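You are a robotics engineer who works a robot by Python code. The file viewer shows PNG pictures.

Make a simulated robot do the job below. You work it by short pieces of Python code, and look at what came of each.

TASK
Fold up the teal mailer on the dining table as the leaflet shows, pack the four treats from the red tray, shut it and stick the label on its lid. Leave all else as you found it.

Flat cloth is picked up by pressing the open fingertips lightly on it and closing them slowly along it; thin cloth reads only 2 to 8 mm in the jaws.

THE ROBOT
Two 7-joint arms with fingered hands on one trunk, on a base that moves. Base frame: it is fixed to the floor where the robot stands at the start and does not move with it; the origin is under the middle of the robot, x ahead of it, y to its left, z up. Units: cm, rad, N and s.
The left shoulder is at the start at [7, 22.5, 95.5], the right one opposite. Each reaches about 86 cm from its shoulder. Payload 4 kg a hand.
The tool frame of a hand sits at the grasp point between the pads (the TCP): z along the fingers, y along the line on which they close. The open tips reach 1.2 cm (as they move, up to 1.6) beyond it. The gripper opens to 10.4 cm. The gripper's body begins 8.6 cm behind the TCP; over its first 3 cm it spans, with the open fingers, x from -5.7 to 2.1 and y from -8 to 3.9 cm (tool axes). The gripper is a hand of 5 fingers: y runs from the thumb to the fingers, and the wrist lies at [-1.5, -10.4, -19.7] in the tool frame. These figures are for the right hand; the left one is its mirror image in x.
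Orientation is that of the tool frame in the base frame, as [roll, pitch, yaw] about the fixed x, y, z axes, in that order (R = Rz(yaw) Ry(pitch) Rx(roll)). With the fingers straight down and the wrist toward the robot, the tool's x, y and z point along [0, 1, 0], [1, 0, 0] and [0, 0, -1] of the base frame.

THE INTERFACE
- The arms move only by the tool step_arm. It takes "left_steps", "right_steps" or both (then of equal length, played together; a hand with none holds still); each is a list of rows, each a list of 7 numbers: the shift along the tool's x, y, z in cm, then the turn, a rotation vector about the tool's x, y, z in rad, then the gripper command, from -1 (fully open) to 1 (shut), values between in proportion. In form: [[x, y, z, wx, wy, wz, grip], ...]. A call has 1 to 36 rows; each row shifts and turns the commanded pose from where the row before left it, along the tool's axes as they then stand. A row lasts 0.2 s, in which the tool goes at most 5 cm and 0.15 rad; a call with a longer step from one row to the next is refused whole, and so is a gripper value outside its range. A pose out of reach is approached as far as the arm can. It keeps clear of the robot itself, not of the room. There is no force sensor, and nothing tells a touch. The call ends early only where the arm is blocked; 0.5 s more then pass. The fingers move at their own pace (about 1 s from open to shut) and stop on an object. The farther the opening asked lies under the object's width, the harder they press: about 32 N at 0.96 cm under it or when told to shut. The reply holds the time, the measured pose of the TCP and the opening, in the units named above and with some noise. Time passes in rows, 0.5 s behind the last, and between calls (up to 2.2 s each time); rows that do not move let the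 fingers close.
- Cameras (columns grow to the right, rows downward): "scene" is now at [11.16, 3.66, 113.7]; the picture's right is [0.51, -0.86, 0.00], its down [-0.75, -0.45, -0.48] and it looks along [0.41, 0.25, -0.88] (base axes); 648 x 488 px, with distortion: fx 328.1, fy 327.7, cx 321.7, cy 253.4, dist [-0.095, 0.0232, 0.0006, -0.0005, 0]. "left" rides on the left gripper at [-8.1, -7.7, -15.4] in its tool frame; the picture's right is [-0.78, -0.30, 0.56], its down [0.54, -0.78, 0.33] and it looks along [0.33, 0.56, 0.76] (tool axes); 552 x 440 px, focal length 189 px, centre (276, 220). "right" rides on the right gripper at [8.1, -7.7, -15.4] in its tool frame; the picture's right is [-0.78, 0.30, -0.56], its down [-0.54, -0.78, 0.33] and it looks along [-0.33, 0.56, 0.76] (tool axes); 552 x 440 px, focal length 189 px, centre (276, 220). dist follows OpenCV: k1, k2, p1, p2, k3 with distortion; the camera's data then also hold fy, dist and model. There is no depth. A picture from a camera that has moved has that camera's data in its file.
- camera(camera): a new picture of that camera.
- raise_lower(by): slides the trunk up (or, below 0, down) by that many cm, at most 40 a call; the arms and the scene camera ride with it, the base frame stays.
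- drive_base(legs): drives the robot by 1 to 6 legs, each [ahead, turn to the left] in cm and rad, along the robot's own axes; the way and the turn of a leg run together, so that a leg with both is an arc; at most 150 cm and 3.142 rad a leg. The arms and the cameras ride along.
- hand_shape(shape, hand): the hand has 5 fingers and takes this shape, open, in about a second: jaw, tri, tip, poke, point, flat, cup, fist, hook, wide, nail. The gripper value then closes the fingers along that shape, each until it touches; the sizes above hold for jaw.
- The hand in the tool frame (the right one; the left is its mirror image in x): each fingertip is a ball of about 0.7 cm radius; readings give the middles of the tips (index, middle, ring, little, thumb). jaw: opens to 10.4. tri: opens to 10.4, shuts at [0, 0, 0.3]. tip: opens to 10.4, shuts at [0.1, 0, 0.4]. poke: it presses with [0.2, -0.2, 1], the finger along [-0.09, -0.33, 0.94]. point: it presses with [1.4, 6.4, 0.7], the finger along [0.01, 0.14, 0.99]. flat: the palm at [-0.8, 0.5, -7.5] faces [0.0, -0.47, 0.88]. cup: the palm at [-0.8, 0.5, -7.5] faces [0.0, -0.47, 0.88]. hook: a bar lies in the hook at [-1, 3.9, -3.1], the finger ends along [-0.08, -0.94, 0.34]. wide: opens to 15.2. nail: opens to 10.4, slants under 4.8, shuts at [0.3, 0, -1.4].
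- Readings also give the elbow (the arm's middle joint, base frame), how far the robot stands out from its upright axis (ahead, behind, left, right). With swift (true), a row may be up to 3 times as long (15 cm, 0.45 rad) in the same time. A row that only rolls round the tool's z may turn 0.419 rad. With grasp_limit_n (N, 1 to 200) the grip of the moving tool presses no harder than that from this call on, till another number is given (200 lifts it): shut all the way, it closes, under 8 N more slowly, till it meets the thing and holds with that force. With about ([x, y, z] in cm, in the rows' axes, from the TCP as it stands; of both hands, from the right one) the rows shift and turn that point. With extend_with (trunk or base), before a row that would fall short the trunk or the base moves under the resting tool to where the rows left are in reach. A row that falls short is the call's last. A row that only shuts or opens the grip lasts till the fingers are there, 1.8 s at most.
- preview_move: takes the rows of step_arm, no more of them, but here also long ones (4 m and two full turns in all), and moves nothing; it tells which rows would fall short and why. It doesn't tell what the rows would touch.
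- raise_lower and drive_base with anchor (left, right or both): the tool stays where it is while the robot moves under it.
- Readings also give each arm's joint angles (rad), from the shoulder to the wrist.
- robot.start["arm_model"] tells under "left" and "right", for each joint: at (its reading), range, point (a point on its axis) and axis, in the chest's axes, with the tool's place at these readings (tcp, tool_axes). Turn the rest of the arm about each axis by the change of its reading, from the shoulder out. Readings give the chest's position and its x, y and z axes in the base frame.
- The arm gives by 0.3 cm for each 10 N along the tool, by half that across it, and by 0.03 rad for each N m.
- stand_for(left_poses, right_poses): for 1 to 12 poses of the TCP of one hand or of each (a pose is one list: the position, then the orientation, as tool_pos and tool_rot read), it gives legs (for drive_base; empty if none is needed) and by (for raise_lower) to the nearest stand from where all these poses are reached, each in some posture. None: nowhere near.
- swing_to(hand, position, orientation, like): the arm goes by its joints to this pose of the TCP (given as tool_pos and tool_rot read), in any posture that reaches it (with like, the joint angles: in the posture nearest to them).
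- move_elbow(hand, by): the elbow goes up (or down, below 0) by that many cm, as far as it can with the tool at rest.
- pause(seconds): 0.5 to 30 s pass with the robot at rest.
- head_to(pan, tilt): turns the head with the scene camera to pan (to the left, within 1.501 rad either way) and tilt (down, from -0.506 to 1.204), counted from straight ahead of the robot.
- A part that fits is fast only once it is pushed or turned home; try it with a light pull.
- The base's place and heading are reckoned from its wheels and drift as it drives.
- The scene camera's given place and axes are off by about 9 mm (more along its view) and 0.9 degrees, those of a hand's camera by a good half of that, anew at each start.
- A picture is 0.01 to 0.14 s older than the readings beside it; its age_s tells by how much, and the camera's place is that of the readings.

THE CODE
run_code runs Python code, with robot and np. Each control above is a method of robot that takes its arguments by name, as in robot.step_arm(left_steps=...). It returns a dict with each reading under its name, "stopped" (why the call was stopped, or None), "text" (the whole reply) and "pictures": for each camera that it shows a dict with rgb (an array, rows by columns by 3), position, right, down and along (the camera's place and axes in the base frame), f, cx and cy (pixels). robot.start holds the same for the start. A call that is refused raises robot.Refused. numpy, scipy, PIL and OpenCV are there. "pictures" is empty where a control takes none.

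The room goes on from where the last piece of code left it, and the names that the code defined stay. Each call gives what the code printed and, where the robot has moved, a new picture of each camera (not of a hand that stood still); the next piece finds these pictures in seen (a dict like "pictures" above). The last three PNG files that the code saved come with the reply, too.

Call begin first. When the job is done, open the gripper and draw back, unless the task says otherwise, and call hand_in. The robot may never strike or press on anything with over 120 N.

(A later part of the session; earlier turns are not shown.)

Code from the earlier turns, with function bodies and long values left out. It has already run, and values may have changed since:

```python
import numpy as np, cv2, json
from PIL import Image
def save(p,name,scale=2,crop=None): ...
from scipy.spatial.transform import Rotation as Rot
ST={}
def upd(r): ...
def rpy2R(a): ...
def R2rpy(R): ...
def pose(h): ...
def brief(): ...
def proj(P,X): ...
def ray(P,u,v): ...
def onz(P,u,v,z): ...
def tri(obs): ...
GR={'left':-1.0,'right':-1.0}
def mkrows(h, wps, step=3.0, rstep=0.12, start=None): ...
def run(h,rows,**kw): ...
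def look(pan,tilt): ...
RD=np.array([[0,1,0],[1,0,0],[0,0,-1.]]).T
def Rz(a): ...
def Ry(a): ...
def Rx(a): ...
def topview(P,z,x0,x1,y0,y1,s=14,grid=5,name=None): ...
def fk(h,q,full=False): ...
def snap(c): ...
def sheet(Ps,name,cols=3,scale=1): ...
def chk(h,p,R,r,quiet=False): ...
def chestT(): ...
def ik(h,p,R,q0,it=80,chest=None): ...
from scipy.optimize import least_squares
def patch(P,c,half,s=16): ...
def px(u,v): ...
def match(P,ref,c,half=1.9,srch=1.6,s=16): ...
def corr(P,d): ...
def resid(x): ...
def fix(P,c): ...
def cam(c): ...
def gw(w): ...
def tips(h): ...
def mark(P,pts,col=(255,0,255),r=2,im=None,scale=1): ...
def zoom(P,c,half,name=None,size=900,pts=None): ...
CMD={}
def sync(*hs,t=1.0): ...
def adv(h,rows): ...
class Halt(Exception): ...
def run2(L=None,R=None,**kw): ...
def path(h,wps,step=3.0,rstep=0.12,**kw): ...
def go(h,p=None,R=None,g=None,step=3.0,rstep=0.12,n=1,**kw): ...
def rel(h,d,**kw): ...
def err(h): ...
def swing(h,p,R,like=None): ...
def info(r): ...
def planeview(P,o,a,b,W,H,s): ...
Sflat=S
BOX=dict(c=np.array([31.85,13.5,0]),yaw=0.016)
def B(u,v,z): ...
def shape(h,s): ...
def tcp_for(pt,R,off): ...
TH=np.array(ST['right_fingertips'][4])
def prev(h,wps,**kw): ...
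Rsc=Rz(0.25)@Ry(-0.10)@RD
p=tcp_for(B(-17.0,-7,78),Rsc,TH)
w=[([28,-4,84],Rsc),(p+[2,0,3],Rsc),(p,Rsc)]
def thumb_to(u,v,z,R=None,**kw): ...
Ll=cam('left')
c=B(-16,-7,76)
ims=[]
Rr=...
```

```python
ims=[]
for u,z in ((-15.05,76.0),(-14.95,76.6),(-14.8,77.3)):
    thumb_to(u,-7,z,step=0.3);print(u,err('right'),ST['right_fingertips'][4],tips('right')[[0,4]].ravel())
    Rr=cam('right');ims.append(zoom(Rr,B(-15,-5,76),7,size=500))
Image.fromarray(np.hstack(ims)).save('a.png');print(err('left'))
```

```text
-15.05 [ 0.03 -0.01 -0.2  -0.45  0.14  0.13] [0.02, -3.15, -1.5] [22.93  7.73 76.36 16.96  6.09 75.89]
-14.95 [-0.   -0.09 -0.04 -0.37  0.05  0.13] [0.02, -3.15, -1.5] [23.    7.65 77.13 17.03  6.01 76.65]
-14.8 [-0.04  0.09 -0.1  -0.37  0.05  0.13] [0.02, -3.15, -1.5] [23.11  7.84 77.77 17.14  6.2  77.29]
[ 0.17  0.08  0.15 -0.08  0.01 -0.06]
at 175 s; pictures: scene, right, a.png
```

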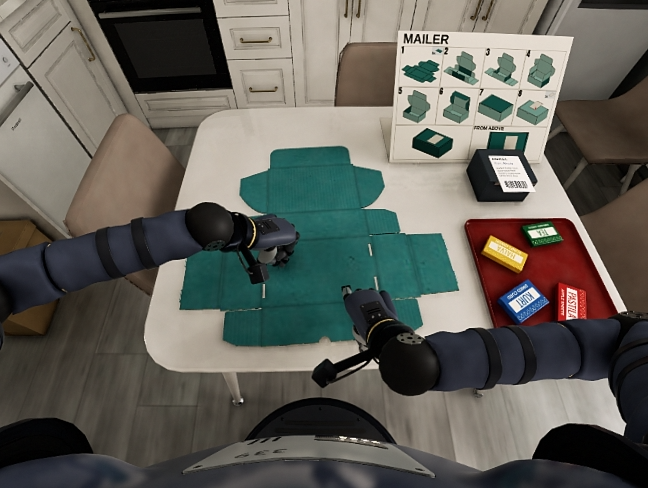

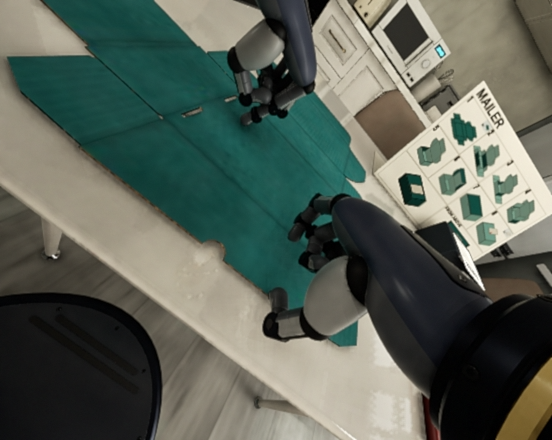

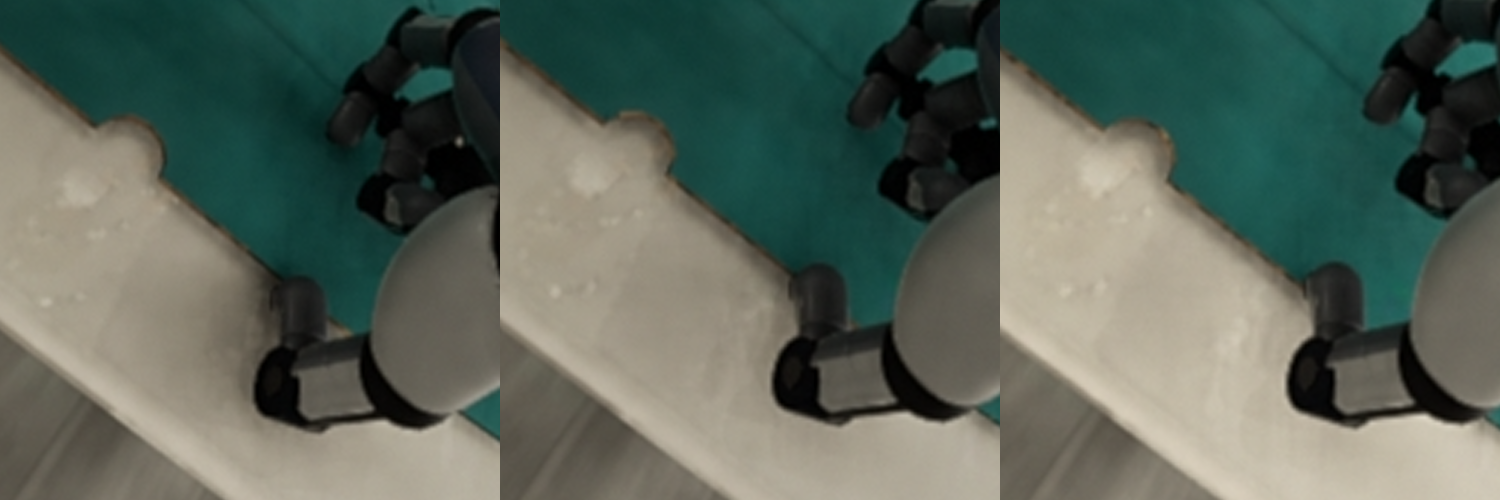

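```python
Z0=75.15
ANG=dict(f=0,b=0,lid=0,tuck=0,eFL=0,eFR=0,eBL=0,eBR=0,sL=0,sR=0,rL=0,rR=0,iL=0,iR=0,fL=0,fR=0)
def T(p,ax=None,a=0):
    M=np.eye(4);M[:3,3]=p
    if ax is not None: M[:3,:3]=Rot.from_rotvec(np.array(ax,float)*np.radians(a)).as_matrix()
    return M
def frames(A=None,box=None):
    A={**ANG,**(A or {})};box=box or BOX
    F={};F['base']=T([box['c'][0],box['c'][1],Z0],[0,0,1],np.degrees(box['yaw']))
    F['f']=F['base']@T([-7.7,0,0],[0,1,0],A['f'])
    F['b']=F['base']@T([7.7,0,0],[0,-1,0],A['b'])
    F['lid']=F['b']@T([7.85,0,0],[0,-1,0],A['lid'])
    F['tuck']=F['lid']@T([15,0,0],[0,-1,0],A['tuck'])
    for n,s in(('L',1),('R',-1)):
        F['eF'+n]=F['f']@T([0,11.85*s,0],[s,0,0],A['eF'+n])
        F['eB'+n]=F['b']@T([0,11.85*s,0],[s,0,0],A['eB'+n])
        F['f'+n]=F['lid']@T([0,11.05*s,0],[s,0,0],A['f'+n])
        F['s'+n]=F['base']@T([0,12.15*s,0],[s,0,0],A['s'+n])
        F['r'+n]=F['s'+n]@T([0,7.75*s,0],[s,0,0],A['r'+n])
        F['i'+n]=F['r'+n]@T([0,0.65*s,0],[s,0,0],A['i'+n])
    return F
POLY={'base':[(-7.7,-12.15),(7.7,-12.15),(7.7,12.15),(-7.7,12.15)],
 'f':[(0,-11.85),(-7.65,-11.85),(-7.65,-1.1),(-6.6,0),(-7.65,1.1),(-7.65,11.85),(0,11.85)],
 'b':[(0,-11.85),(7.85,-11.85),(7.85,11.85),(0,11.85)],
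 'lid':[(0,-11.05),(15,-11.05),(15,11.05),(0,11.05)],
 'tuck':[(0,-10.5),(5.3,-10.5),(6.6,-10),(7.1,-8.7),(7.1,8.7),(6.6,10),(5.3,10.5),(0,10.5)]}
for n,s in(('L',1),('R',-1)):
    m=lambda L:[(a,b*s) for a,b in L]
    POLY['eF'+n]=m([(-0.2,0),(-0.25,6.7),(-0.6,7.1),(-5.9,7.1),(-7.1,4.7),(-7.5,0)])
    POLY['eB'+n]=m([(0.3,0),(0.3,6.7),(0.7,7.1),(6.1,7.1),(7.3,4.7),(7.65,0)])
    POLY['f'+n]=m([(0.1,0),(0.5,1.6),(1.6,3.2),(3.6,5),(6.6,6.8),(11.9,6.8),(14.4,0)])
    POLY['s'+n]=m([(-7.7,0),(-7.7,7.75),(7.7,7.75),(7.7,0)])
    POLY['r'+n]=m([(-7.4,0),(-7.4,.65),(7.4,.65),(7.4,0)])
    POLY['i'+n]=m([(-7.4,0),(-7.1,7.65),(7.1,7.65),(7.4,0)])
def W(F,k,pts):
    pts=np.atleast_2d(np.array(pts,float))
    if pts.shape[1]==2: pts=np.c_[pts,np.zeros(len(pts))]
    return pts@F[k][:3,:3].T+F[k][:3,3]
def wire(A=None,box=None,keys=None):
    F=frames(A,box);out=[]
    for k,pl in POLY.items():
        if keys is None or k in keys: out.append(W(F,k,pl+[pl[0]]))
    return out
def view(P,c,half,size=800,A=None,keys=None,pts=None,model=True,gamma=0.75,up=True):
    # virtual pinhole looking at c, upright
    c=np.array(c,float);d=c-P['position'];L=np.linalg.norm(d);d/=L
    r=np.cross(d,[0,0,1.]) if abs(d[2])<0.97 else np.cross(d,[1.,0,0]);r/=np.linalg.norm(r);dn=np.cross(d,r)
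    f=size/2*L/half
    V=dict(position=P['position'],right=r,down=dn,along=d,f=f,cx=size/2,cy=size/2)
    U,Vv=np.meshgrid(np.arange(size),np.arange(size))
    rays=d+((U.ravel()-size/2)/f)[:,None]*r+((Vv.ravel()-size/2)/f)[:,None]*dn
    uv=proj(P,P['position']+rays).astype(np.float32);uv[rays@P['along']<0.2]=-10
    im=cv2.remap(P['rgb'],uv[:,0].reshape(U.shape),uv[:,1].reshape(U.shape),cv2.INTER_CUBIC)
    im=(255*(im/255.)**gamma).astype(np.uint8)
    if model:
        ov=im.copy()
        for pl in wire(A,None,keys):
            if ((pl-V['position'])@d).min()>1: cv2.polylines(ov,[np.round(proj(V,pl)*8).astype(np.int32)],False,(255,255,0),1,cv2.LINE_AA,3)
        im=cv2.addWeighted(ov,0.7,im,0.3,0)
    if pts is not None:
        for u,v in proj(V,pts): cv2.circle(im,(int(u),int(v)),3,(255,0,255),-1)
    V['rgb']=im
    return V
def show(Vs,name='a.png'): Image.fromarray(np.hstack([V['rgb'] for V in Vs])).save(name)
REFBOX=dict(c=np.array([31.85,13.5,0]),yaw=0.016)
def bpatch(P,box,uv,half,s=14):
    t=np.arange(-int(half*s),int(half*s)+1)/s
    Vv,U=np.meshgrid(uv[1]-t,uv[0]-t)
    pts=np.stack([U.ravel(),Vv.ravel(),np.full(U.size,Z0)],1)@Rz(box['yaw']).T+box['c']
    q=proj(P,pts).astype(np.float32)
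    return cv2.remap(P['rgb'][:,:,0].astype(np.float32),q[:,0].reshape(U.shape),q[:,1].reshape(U.shape),cv2.INTER_CUBIC)
FE=dict(sLf=(4.05,11.5),sLn=(-4.05,11.5),sRf=(4.05,-11.5),sRn=(-4.05,-11.5),wLf=(7.1,28.2),wLn=(-7.1,28.2),wRf=(7.1,-28.2),wRn=(-7.1,-28.2),lL=(27.4,17.8),lR=(27.4,-17.8),tL=(37,10),tR=(37,-10))
def locate(P,keys=None,srch=3.0,thr=0.75,setit=True):
    box=dict(BOX)
    for it in range(3):
        a=[];b=[];nm=[]
        for k in (keys or FE):
            uv=FE[k];h=2.0
            ref=bpatch(Sflat,REFBOX,uv,h);big=bpatch(P,box,uv,h+(srch if it==0 else 1.0))
            m=cv2.matchTemplate(big,ref,cv2.TM_CCOEFF_NORMED);_,mx,_,(j,i)=cv2.minMaxLoc(m);o=(m.shape[0]-1)/2
            if mx>(thr-0.1 if it==0 else thr): a.append(uv);b.append((Rz(box['yaw'])@np.array([uv[0]-(i-o)/14,uv[1]-(j-o)/14,0])+box['c'])[:2]);nm.append(k)
        if len(a)<2: print('locate failed',nm);return None
        a=np.array(a);b=np.array(b)
        f=lambda x:(a@Rz(x[2])[:2,:2].T+x[:2]-b).ravel()
        s=least_squares(f,[*box['c'][:2],box['yaw']],loss='cauchy',f_scale=0.2)
        box=dict(c=np.array([*s.x[:2],0]),yaw=s.x[2])
    print('box',box['c'][:2],round(box['yaw'],3),dict(zip(nm,np.round(np.linalg.norm(s.fun.reshape(-1,2),axis=1),2).tolist())))
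    if setit: BOX.update(box)
    return box
S=cam('scene');locate(S)
show([view(S,B(8,0,76),34,1000,A=dict(f=12))])
```

```text
box [32.63 13.44] 0.067 {'sLn': 0.01, 'sRf': 0.0, 'sRn': 0.01, 'wLn': 0.01, 'wRf': 0.06, 'wRn': 0.01, 'lL': 0.01, 'lR': 0.01, 'tL': 0.07, 'tR': 0.01}
at 175 s; pictures: a.png
```

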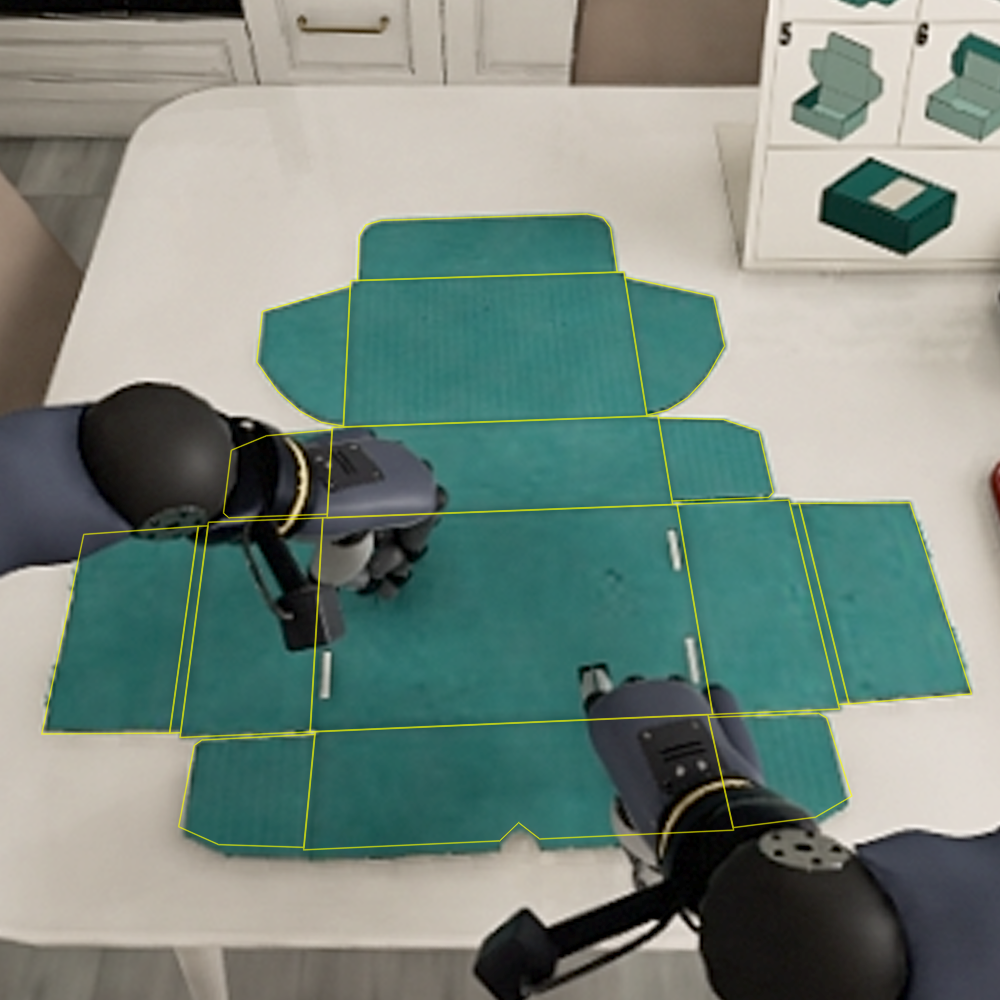

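```python
Rr=cam('right')
show([view(Rr,B(-13,5,76),14,700,A=dict(f=a),keys=['f','eFL','base','sL']) for a in (0,12)])
show([view(S,B(-13,0,76),20,700,A=dict(f=a),keys=['f','eFL','eFR','base','sL']) for a in (0,12)],'b.png')
def toB(p): return (np.array(p)-BOX['c'])@Rz(BOX['yaw'])
print(toB(tips('right')[[0,4]]))
```

```text
[[ -9.87  -4.95  77.77]
 [-15.94  -6.19  77.29]]
at 175 s; pictures: a.png, b.png
```

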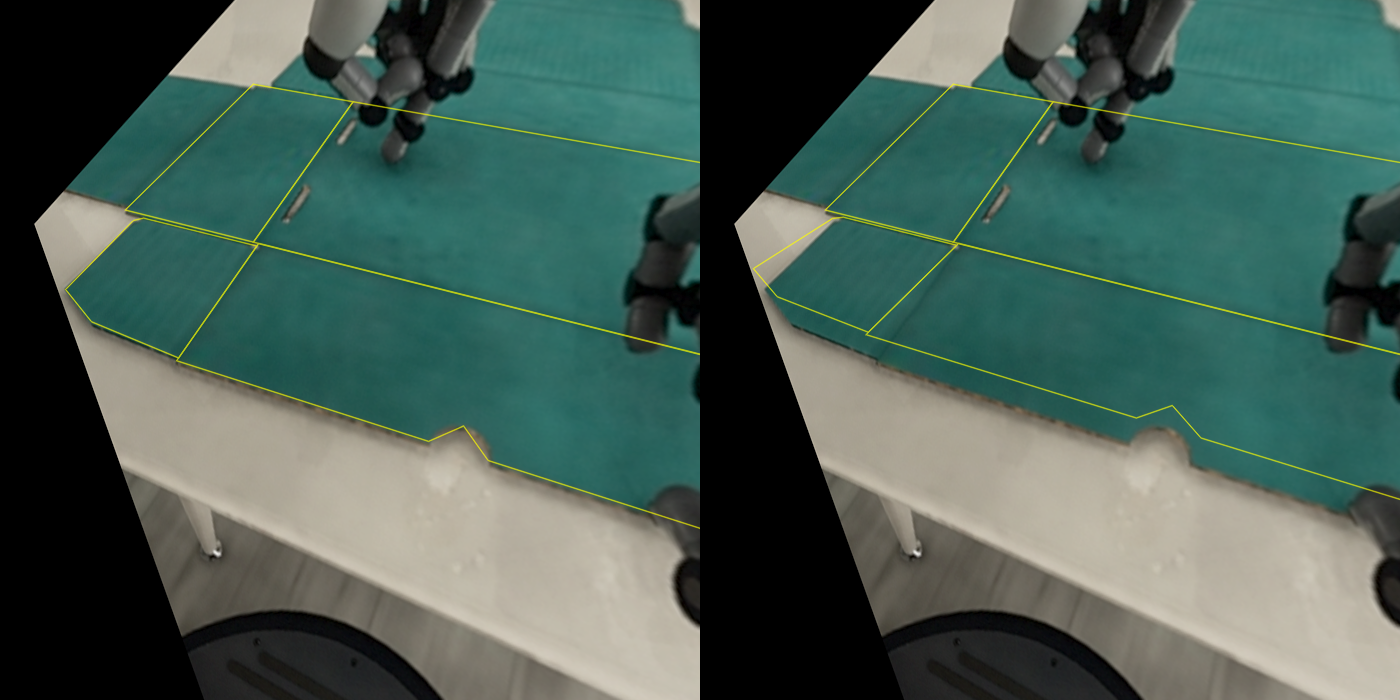

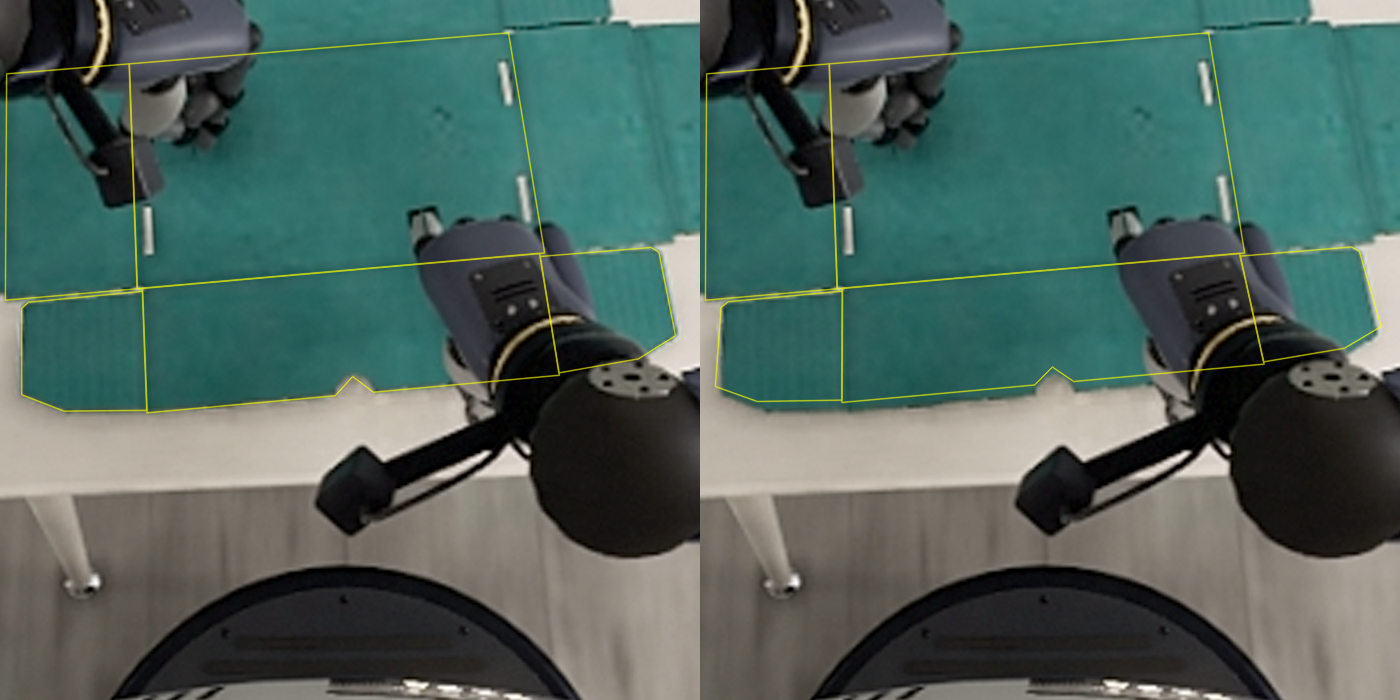

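```python
go('left',B(2.5,7,80))
thumb_to(-14,-7,82)
go('left',[34,34,86],Rz(-0.3)@RD);sync()
Ll=cam('left');print(Ll['position'],Ll['along'],Ll['right'],Ll['down'])
tgt=Ll['position']+ray(Ll,400,260)*9;print(tgt)
```

```text
[ 24.01  29.05 101.64] [ 0.63  0.15 -0.76] [-0.52 -0.65 -0.56] [-0.57  0.75 -0.33]
[25.29 28.16 92.78]
at 179 s; pictures: scene, right, left
```

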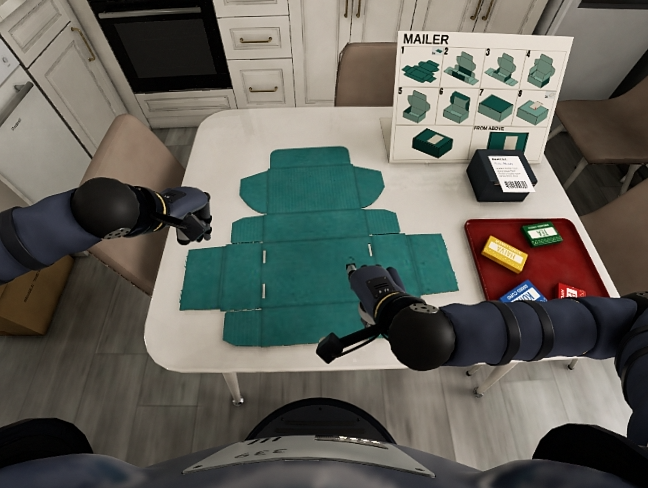

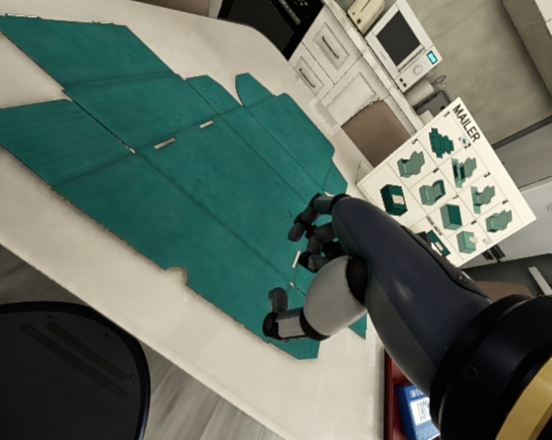

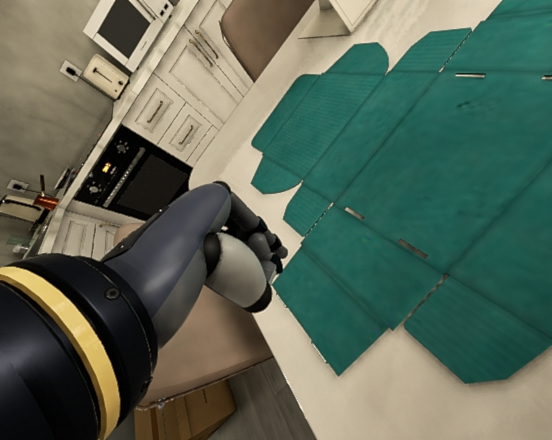

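```python
go('left',[34,44,92],RD)
Rv=Rx(0.9)@Rz(np.pi/2)@RD
w=[([30,0,90],Rz(0.6)@RD),([30,8,108],Rx(0.5)@Rz(1.3)@RD),([19,14,124],Rv)]
if prev('right',w):
    path('right',w,step=4);sync('right');brief()
    S=look(0,0.45)
    ims=[]
    for g in (0.1,0.6):
        go('right',g=g,n=3);S=cam('scene');p,R=pose('right')
        V=view(S,p+R@[0,0,-2],7,700,model=False,pts=tips('right')[[0,4]])
        for a,b in (([0,-6,-0.7],[0,6,-0.7]),):
            cv2.polylines(V['rgb'],[proj(V,[p+R@a,p+R@b]).astype(np.int32)],False,(255,255,0),1)
        ims.append(V);print(ST['right_fingertips'],(S['position']-p)@R)
    show(ims)
```

```text
right every row is in reach
left [33.83 44.   91.77] [-3.14, 0.002, 1.568] w 0.0 poke q [0.939, 1.382, -1.056, 2.283, 0.887, -1.171, 0.998] elb [2.43, 68.26, 112.03]
right [ 18.86  14.11 124.01] [2.239, -0.001, -3.14] w 4.6 nail q [1.337, 0.906, -0.806, 2.332, 2.149, -0.552, -0.227] elb [14.98, -34.18, 112.17]
t 185.7 stopped None chest [-12.43, 13.93, 116.0] base [-12.28, 14.11, -0.018]
[[0.12, 3.06, -1.38], [-0.93, -0.4, -4.75], [-2.5, -0.69, -5.45], [-3.6, -0.82, -6.25], [0.02, -3.15, -1.5]] [ 16.39  11.97 -10.73]
[[0.29, 1.78, -1.31], [-0.93, -0.4, -4.75], [-2.5, -0.69, -5.45], [-3.6, -0.82, -6.25], [0.21, -1.91, -1.45]] [ 16.39  11.97 -10.73]
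at 189 s; pictures: scene, right, left, a.png
```

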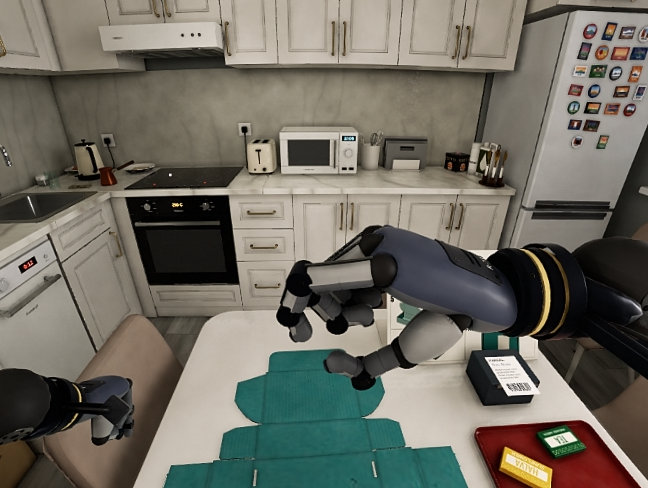

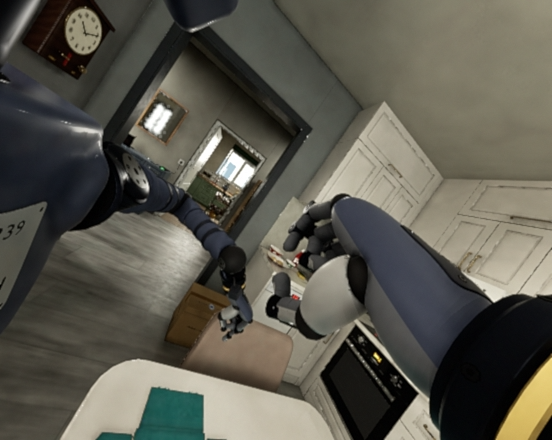

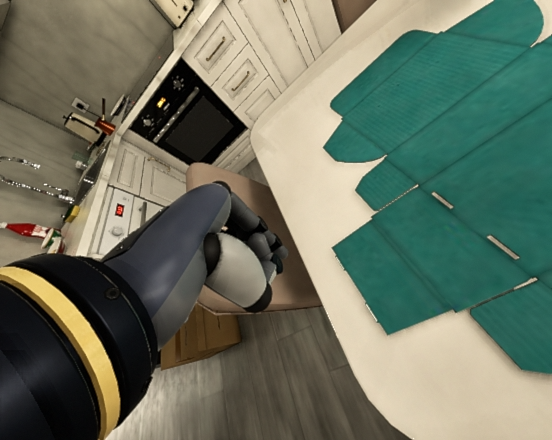

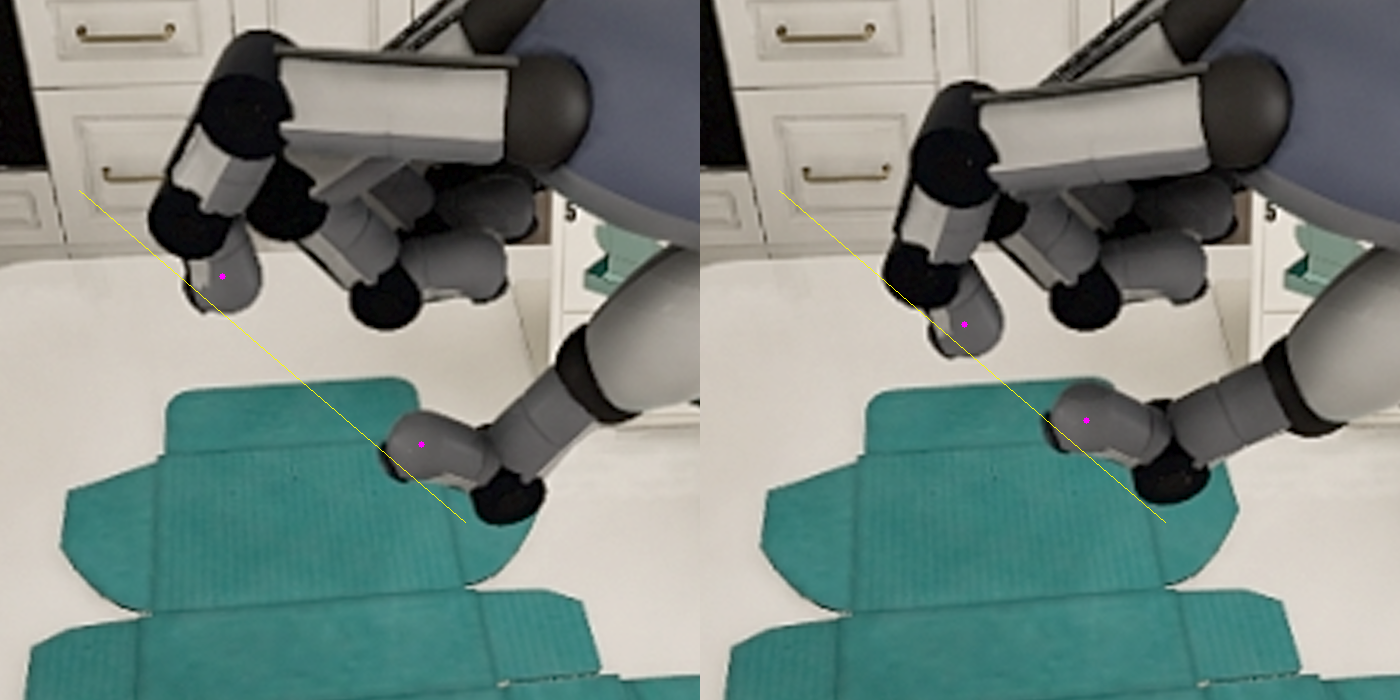

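```python
path('right',[([30,4,108],Rx(0.4)@Rz(1.2)@RD),([30,-12,92],Rz(0.6)@RD)],step=4)
upd(robot.drive_base(legs=[[-8,0]]));sync();brief()
S=look(0,0.95);locate(S)
shape('left','jaw')
RH=Rz(-1.35+BOX['yaw'])@RD
w=[([28,36,90],Rz(-0.6)@RD,gw(7)),(B(3,4,80),RH,gw(7))]
if prev('left',w): 
    path('left',w);sync('left');print(ST['left_fingertips'],toB(tips('left')));brief()
```

```text
left [25.94 44.01 91.62] [-3.14, 0.002, 1.568] w 0.0 poke q [0.995, 1.388, -1.112, 2.283, 0.892, -1.164, 1.004] elb [-5.58, 68.33, 112.3]
right [ 22.02 -12.3   92.08] [3.141, 0.003, 2.166] w 2.02 nail q [1.136, 1.428, -1.26, 2.288, 1.258, -0.897, 0.311] elb [-8.19, -40.86, 113.74]
t 195.4 stopped None chest [-20.37, 14.07, 115.87] base [-20.71, 14.62, -0.016]
box [32.66 13.39] 0.067 {'sLf': 0.04, 'sLn': 0.04, 'sRf': 0.05, 'sRn': 0.02, 'wLf': 0.04, 'wLn': 0.11, 'wRf': 0.06, 'wRn': 0.01, 'lL': 0.04, 'lR': 0.03, 'tL': 0.06, 'tR': 0.1}
left every row is in reach
[[-0.59, 4.25, 0.44], [1.09, 4.23, 0.42], [2.66, 4.27, -0.03], [4.3, 4.42, -1.3], [0.09, -4.37, 0.35]] [[ 3.34 -0.07 79.67]
 [ 4.97  0.31 79.7 ]
 [ 6.51  0.61 80.15]
 [ 8.15  0.82 81.42]
 [ 2.12  8.49 79.8 ]]
left [35.36 17.78 80.13] [-3.138, -0.001, 0.286] w 7.03 jaw q [1.056, 0.534, -1.281, 1.47, 1.415, -0.949, -0.485] elb [13.12, 50.94, 101.81]
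right [ 22.04 -12.32  92.06] [3.141, 0.003, 2.166] w 2.02 nail q [1.136, 1.428, -1.26, 2.288, 1.257, -0.897, 0.311] elb [-8.19, -40.86, 113.74]
t 201.8 stopped None chest [-20.34, 14.06, 115.91] base [-20.71, 14.62, -0.016]
at 202 s; pictures: scene, right, left
```

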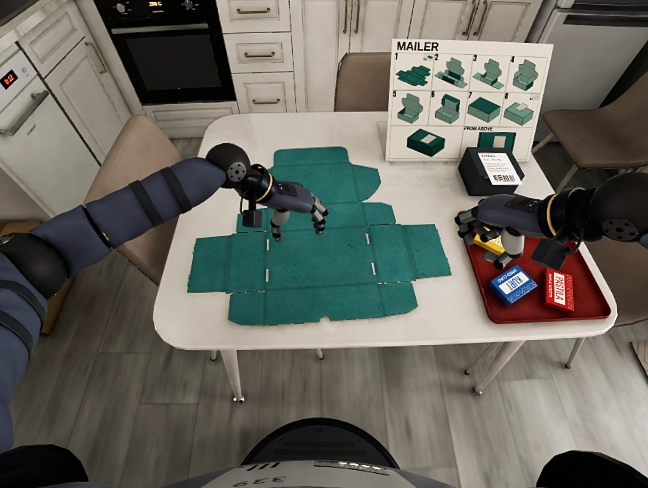

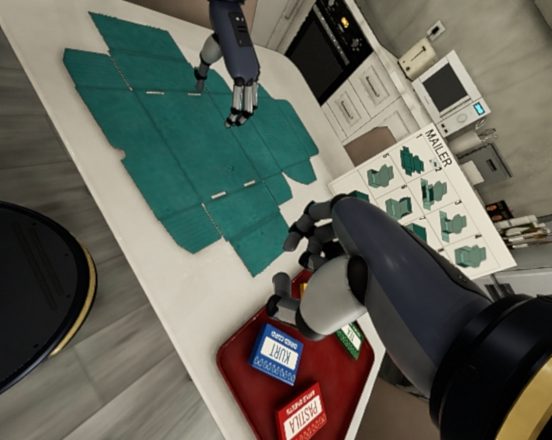

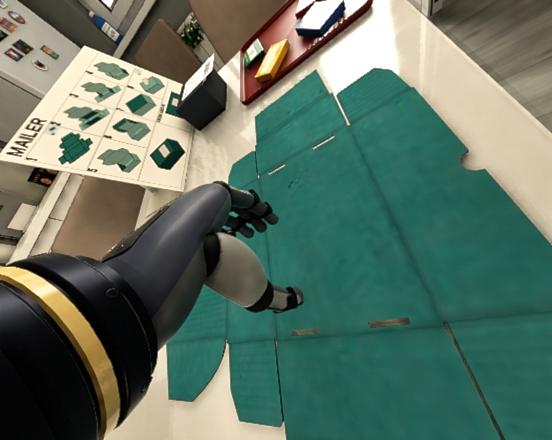

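```python
go('left',B(3,4,76.8),step=1.5)
for z in (76.3,76.05):
    go('left',B(3,4,z));upd(robot.pause(seconds=0.5));print(z,err('left'),tips('left')[:,2])
def drag(h,c,yaw,step=0.8):
    p,R=CMD[h];pb=toB(p);dy=yaw-BOX['yaw'];BOX.update(c=np.array([c[0],c[1],0.]),yaw=yaw)
    go(h,B(*pb),Rz(dy)@R,step=step,rstep=0.04)
drag('left',(24.3,13.5),0.012);print(err('left'),tips('left')[:,2])
S=cam('scene');locate(S)
show([view(S,B(8,0,76),34,900)])
```

```text
76.3 [ 0.   -0.07  0.09 -0.11 -0.03 -0.  ] [75.94 75.96 76.42 77.69 76.05]
76.05 [ 0.17 -0.19  0.26 -0.18 -0.23  0.11] [75.87 75.98 76.35 77.63 75.96]
[ 0.22 -0.21  0.28 -0.58 -0.32  0.55] [75.92 75.93 76.4  77.68 75.95]
box [24.75 12.9 ] 0.048 {'sLf': 0.28, 'sRf': 0.05, 'wLn': 0.47}
at 208 s; pictures: scene, left, a.png
```

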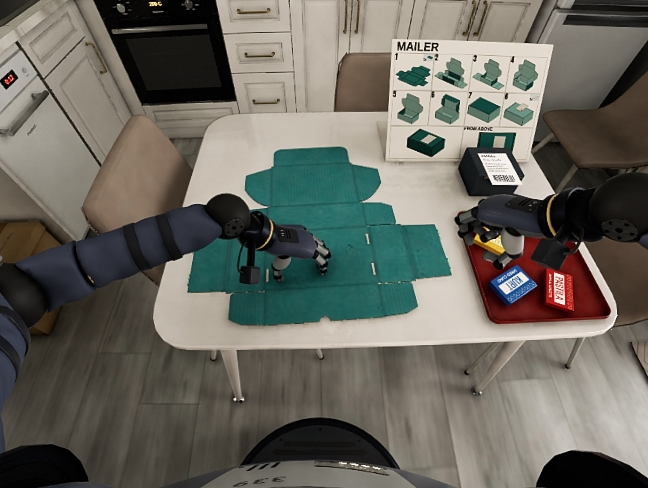

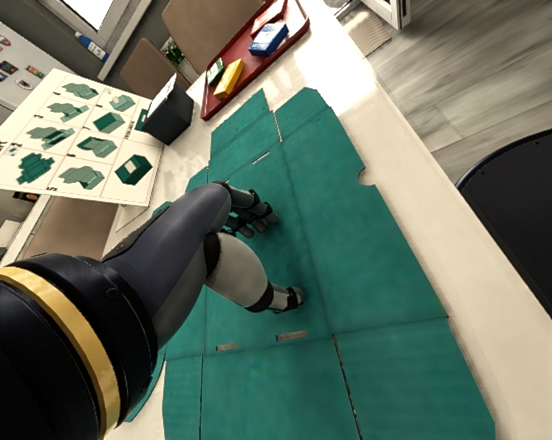

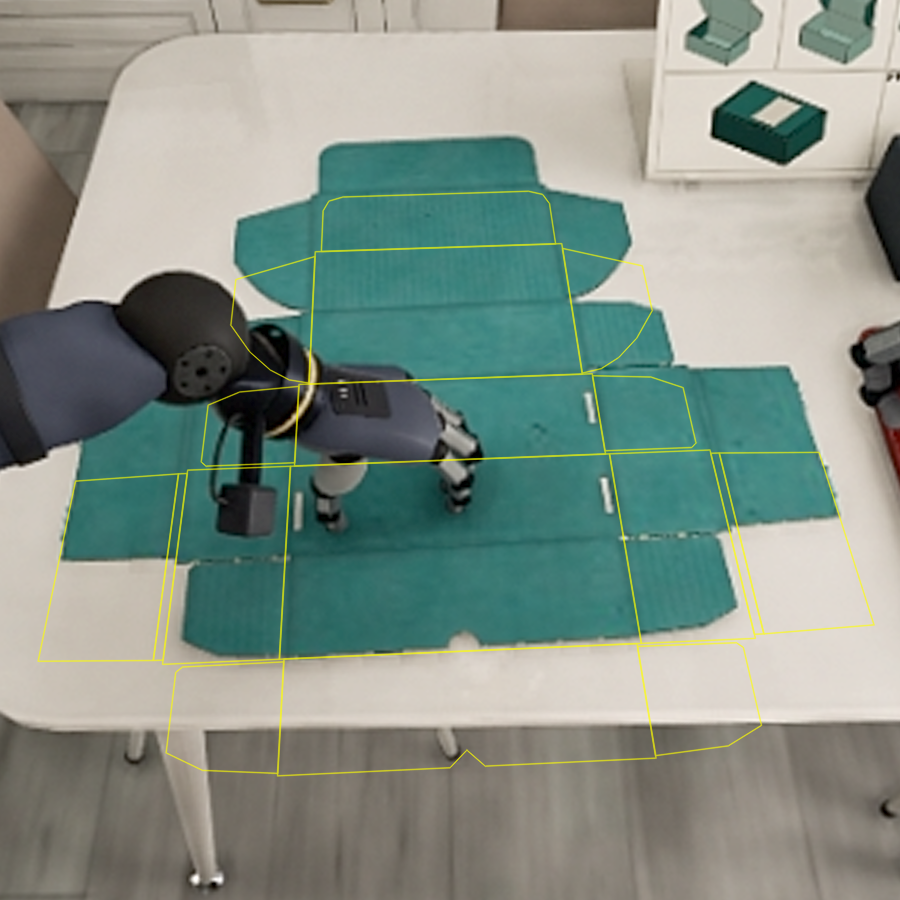

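```python
rel('left',[0,0,4])
BOX.update(c=np.array([32.66,13.39,0]),yaw=0.067)
S=cam('scene');locate(S)
shape('left','wide');go('left',g=-1,n=2);print(ST['left_fingertips'])
RH=Rz(-1.45+BOX['yaw'])@RD
go('left',B(2,1,78),RH);sync('left');print(toB(tips('left')))
S=cam('scene');Rr=cam('right')
show([view(S,B(2,1,78),14,700,model=False),view(Rr,B(2,1,78),14,700,model=False)])
```

```text
box [32.61 13.36] 0.068 {'sLf': 0.48, 'sLn': 0.12, 'sRf': 0.17, 'sRn': 0.02, 'wLf': 0.24, 'wLn': 0.04, 'wRf': 0.01, 'wRn': 0.07, 'lL': 0.1, 'lR': 0.06, 'tL': 0.03, 'tR': 0.06}
[[-0.64, 8.17, -1.44], [1.06, 8.35, -1.34], [2.84, 8.31, -1.71], [4.58, 7.74, -3.85], [0.07, -8.39, -1.56]]
[[ 2.45 -7.19 79.44]
 [ 4.16 -7.15 79.35]
 [ 5.92 -6.88 79.72]
 [ 7.56 -6.08 81.87]
 [ 1.02  9.32 79.5 ]]
at 212 s; pictures: scene, left, a.png
```

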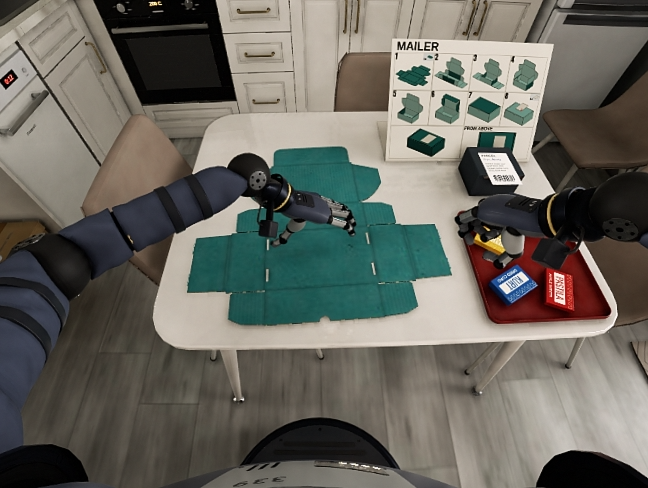

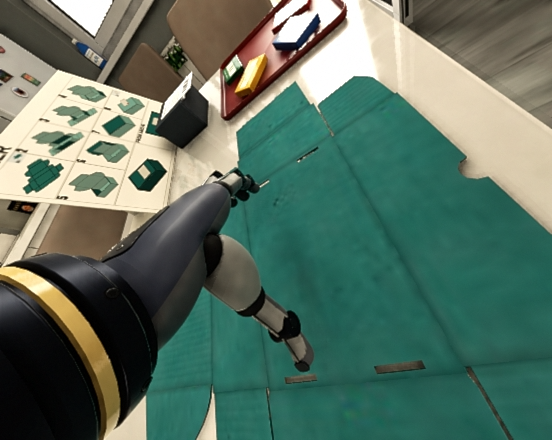

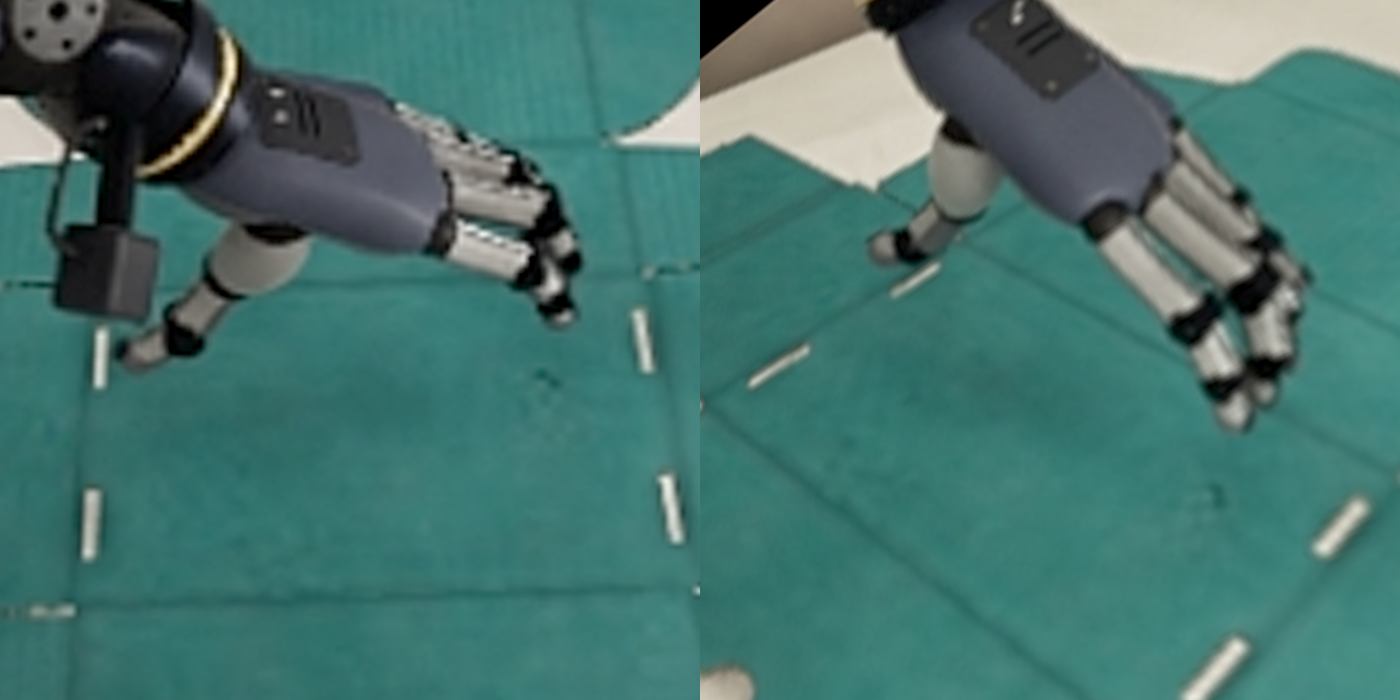

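```python
go('left',B(2,1,75.0),step=1.5)
for z in (74.5,74.2):
    go('left',B(2,1,z));upd(robot.pause(seconds=0.5));print(z,err('left'),tips('left')[:,2])
c0=BOX['c'].copy()
drag('left',(30.6,13.4),0.06,step=0.5);print(err('left'),tips('left')[:,2])
S=cam('scene');locate(S)
```

```text
74.5 [-0.08 -0.1   0.17  0.    0.    0.  ] [76.14 76.05 76.42 78.57 76.2 ]
74.2 [-0.06 -0.17  0.3  -0.29  0.   -0.06] [76.01 75.94 76.29 78.43 75.99]
[ 0.08 -0.28  0.23 -0.34 -0.06 -0.13] [75.95 75.88 76.23 78.38 75.85]
box [32.62 13.4 ] 0.067 {'sLn': 0.0, 'sRf': 0.0, 'sRn': 0.0, 'wLn': 0.07, 'wRf': 0.01, 'wRn': 0.01, 'lL': 0.21, 'lR': 0.07, 'tL': 0.0, 'tR': 0.0}
at 216 s; pictures: scene, left
```

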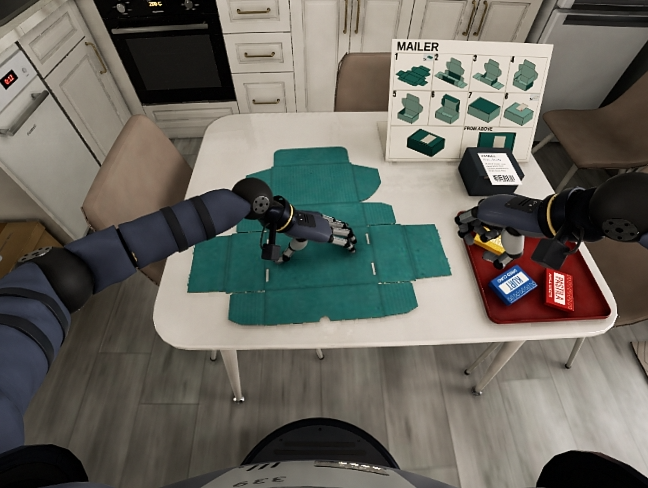

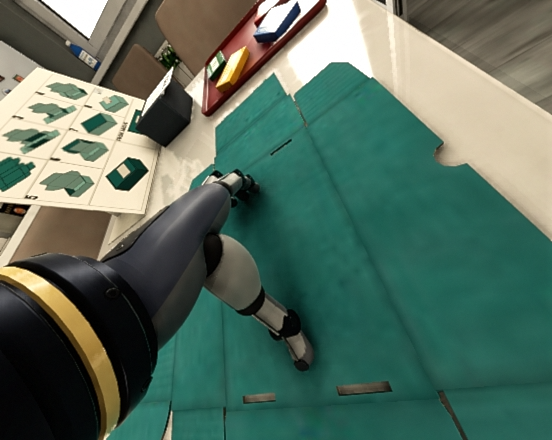

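```python
pb=toB(CMD['left'][0]);print(pb)
for z in (73.9,73.6):
    go('left',B(pb[0],pb[1],z));upd(robot.pause(seconds=0.5));print(z,err('left'),tips('left')[:,2],ST['left_fingertips'])
drag('left',(31.1,13.4),0.06,step=0.5);print(err('left'),tips('left')[:,2],ST['left_fingertips'])
S=cam('scene');locate(S)
```

```text
[-0.01  1.12 74.2 ]
73.9 [ 0.1  -0.31  0.48 -0.39 -0.08 -0.07] [75.9  75.93 76.19 78.33 75.74] [[-0.64, 8.17, -1.44], [1.12, 8.25, -1.46], [2.84, 8.31, -1.71], [4.58, 7.74, -3.85], [-0.03, -8.41, -1.45]]
73.6 [ 0.   -0.21  0.67 -0.68 -0.42 -0.25] [75.84 75.88 76.15 78.29 75.58] [[-0.64, 8.17, -1.44], [1.12, 8.25, -1.46], [2.84, 8.31, -1.71], [4.58, 7.74, -3.85], [-0.03, -8.41, -1.45]]
[ 0.37 -0.27  0.67 -0.79 -0.44 -0.04] [75.86 75.74 76.16 78.31 75.72] [[-0.64, 8.17, -1.44], [1.11, 8.43, -1.3], [2.84, 8.31, -1.71], [4.58, 7.74, -3.85], [0.11, -8.33, -1.6]]
box [32.55 13.34] 0.071 {'sLn': 0.01, 'sRf': 0.01, 'sRn': 0.01, 'wLn': 0.07, 'wRf': 0.07, 'wRn': 0.01, 'lL': 0.07, 'lR': 0.07, 'tL': 0.06, 'tR': 0.01}
at 219 s; pictures: scene, left
```

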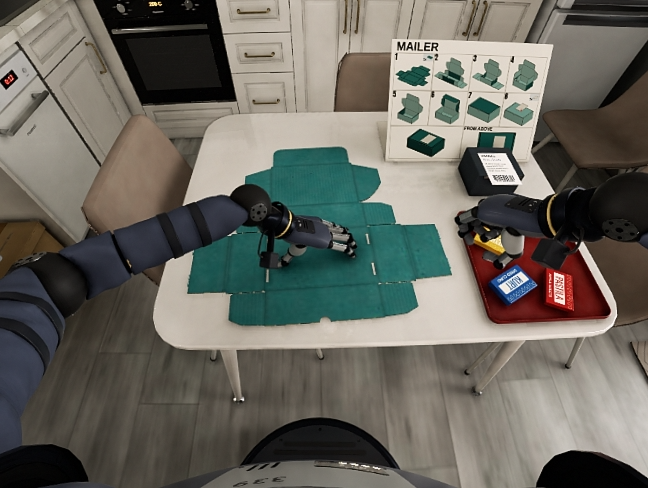

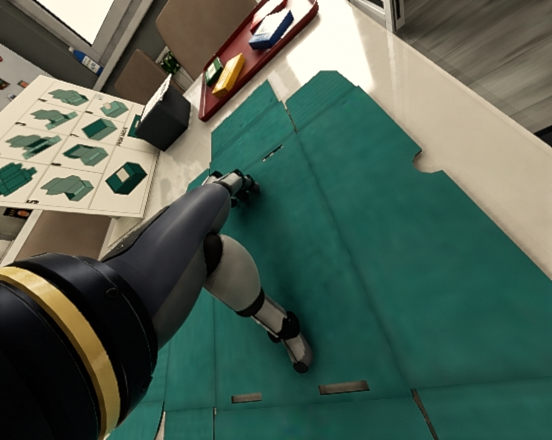

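```python
rel('left',[0,0,2.5]);sync('left')
RH=Rz(-1.5+BOX['yaw'])@RD
go('left',B(3.0,0.5,76),RH);go('left',B(3.0,0.5,73.9),RH,step=1);print(err('left'),toB(tips('left')))
go('right',g=0.1,n=3);TH=np.array(ST['right_fingertips'][4]);print(ST['right_fingertips'])
Rsc=Rz(0.15+BOX['yaw'])@Ry(-0.06)@RD
p=tcp_for(B(-16.8,-5,77.5),Rsc,TH)
w=[([19,-2,84],Rsc),(p,Rsc)]
if prev('right',w):
    path('right',w);sync('right');brief()
    thumb_to(-16.8,-5,75.55,step=0.7);upd(robot.pause(seconds=0.5));print(err('right'),toB(tips('right')[[0,4]]))
    for u in (-16.2,-15.9,-15.65):
        thumb_to(u,-5,75.55,step=0.3);upd(robot.pause(seconds=0.5));print(u,err('right'),toB(tips('right')[4]),ST['right_fingertips'][4])
    Rr=cam('right');show([view(Rr,B(-15,-3,76),6,700,keys=['f'])])
```

```text
[ 0.04 -0.1   0.42 -0.73  0.01  0.08] [[ 2.98 -7.77 75.86]
 [ 4.79 -7.81 75.83]
 [ 6.46 -7.66 76.13]
 [ 8.16 -6.94 78.26]
 [ 2.37  8.85 75.82]]
[[0.16, 3.1, -1.41], [-0.93, -0.4, -4.75], [-2.5, -0.69, -5.45], [-3.72, -0.78, -6.21], [0.16, -3.05, -1.48]]
right every row is in reach
left [35.5  13.93 74.46] [3.127, 0.001, 0.141] w 15.15 wide q [0.991, 0.372, -1.29, 1.23, 1.497, -0.92, -0.775] elb [13.53, 46.35, 99.25]
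right [19.13  7.65 76.26] [3.079, 0.001, 1.791] w 4.71 nail q [0.756, 0.651, -1.503, 2.21, 0.113, -1.41, 1.332] elb [4.41, -27.19, 95.77]
t 227.8 stopped None chest [-20.56, 13.97, 115.76] base [-20.71, 14.62, -0.016]
[ 0.15  0.06  0.16  0.11  0.03 -0.  ] [[-10.57  -4.04  76.02]
 [-16.64  -4.95  75.71]]
-16.2 [-0.08  0.1   0.12 -0.11  0.21  0.06] [-16.26  -4.89  75.68] [0.16, -3.05, -1.48]
-15.9 [-0.21  0.13  0.23 -0.11  0.21 -0.  ] [-16.09  -4.85  75.79] [0.16, -3.05, -1.48]
-15.65 [-0.36  0.08  0.25 -0.06  0.28 -0.  ] [-16.12  -4.98  75.79] [0.09, -3.18, -1.47]
at 233 s; pictures: scene, right, left, a.png
```

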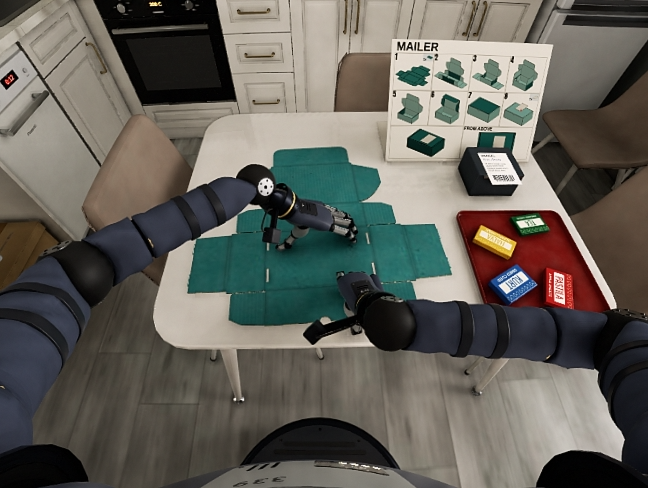

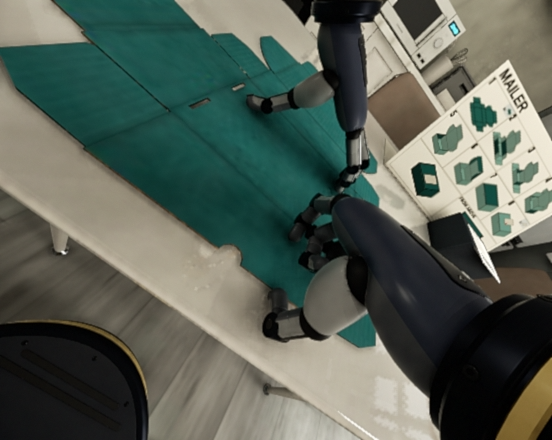

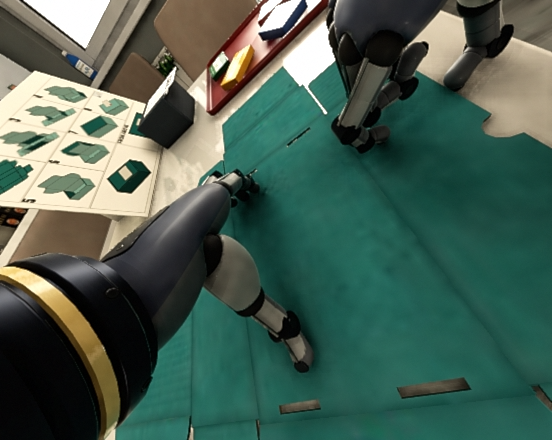

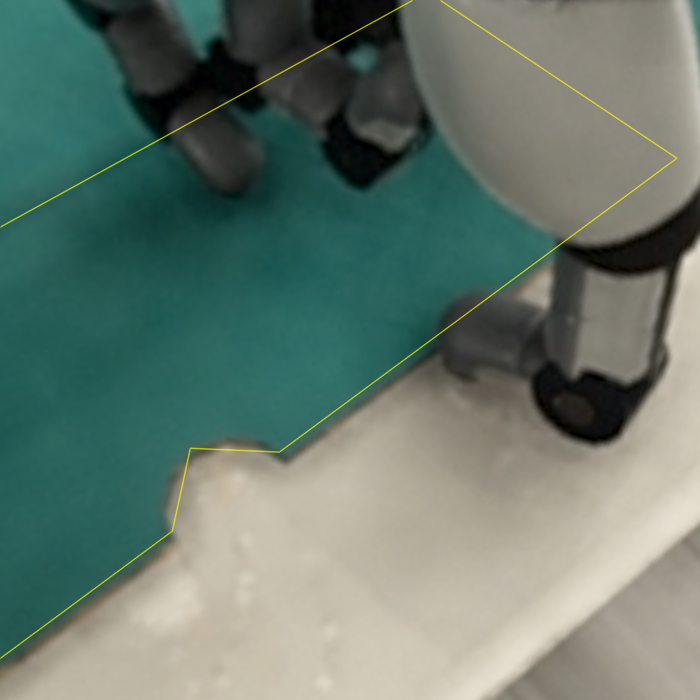

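```python
def arc_f(th,pre=0.4,Rr_=7.75):
    t=np.radians(th);r=Rr_-pre
    return (-7.7-r*np.cos(t)-0.65, -5, 75.15+r*np.sin(t)+0.6)
w=[(tcp_for(B(*arc_f(th)),Rsc,TH),Rsc) for th in np.arange(0,26,2.5)]
path('right',w);print(err('right'),toB(tips('right')[4]),err('left'))
Ll=cam('left');Rr=cam('right')
show([view(Rr,B(-13,5,76),14,700,A=dict(f=25),keys=['f','eFL','base','sL']),view(Ll,B(-13,-3,76),14,700,A=dict(f=25),keys=['f','eFR','base','sR'])])
```

```text
[-0.08  0.    0.01 -0.05 -0.05  0.08] [-15.13  -5.11  78.88] [-0.   -0.14  0.54 -1.22 -0.18  0.08]
at 235 s; pictures: scene, right, a.png
```

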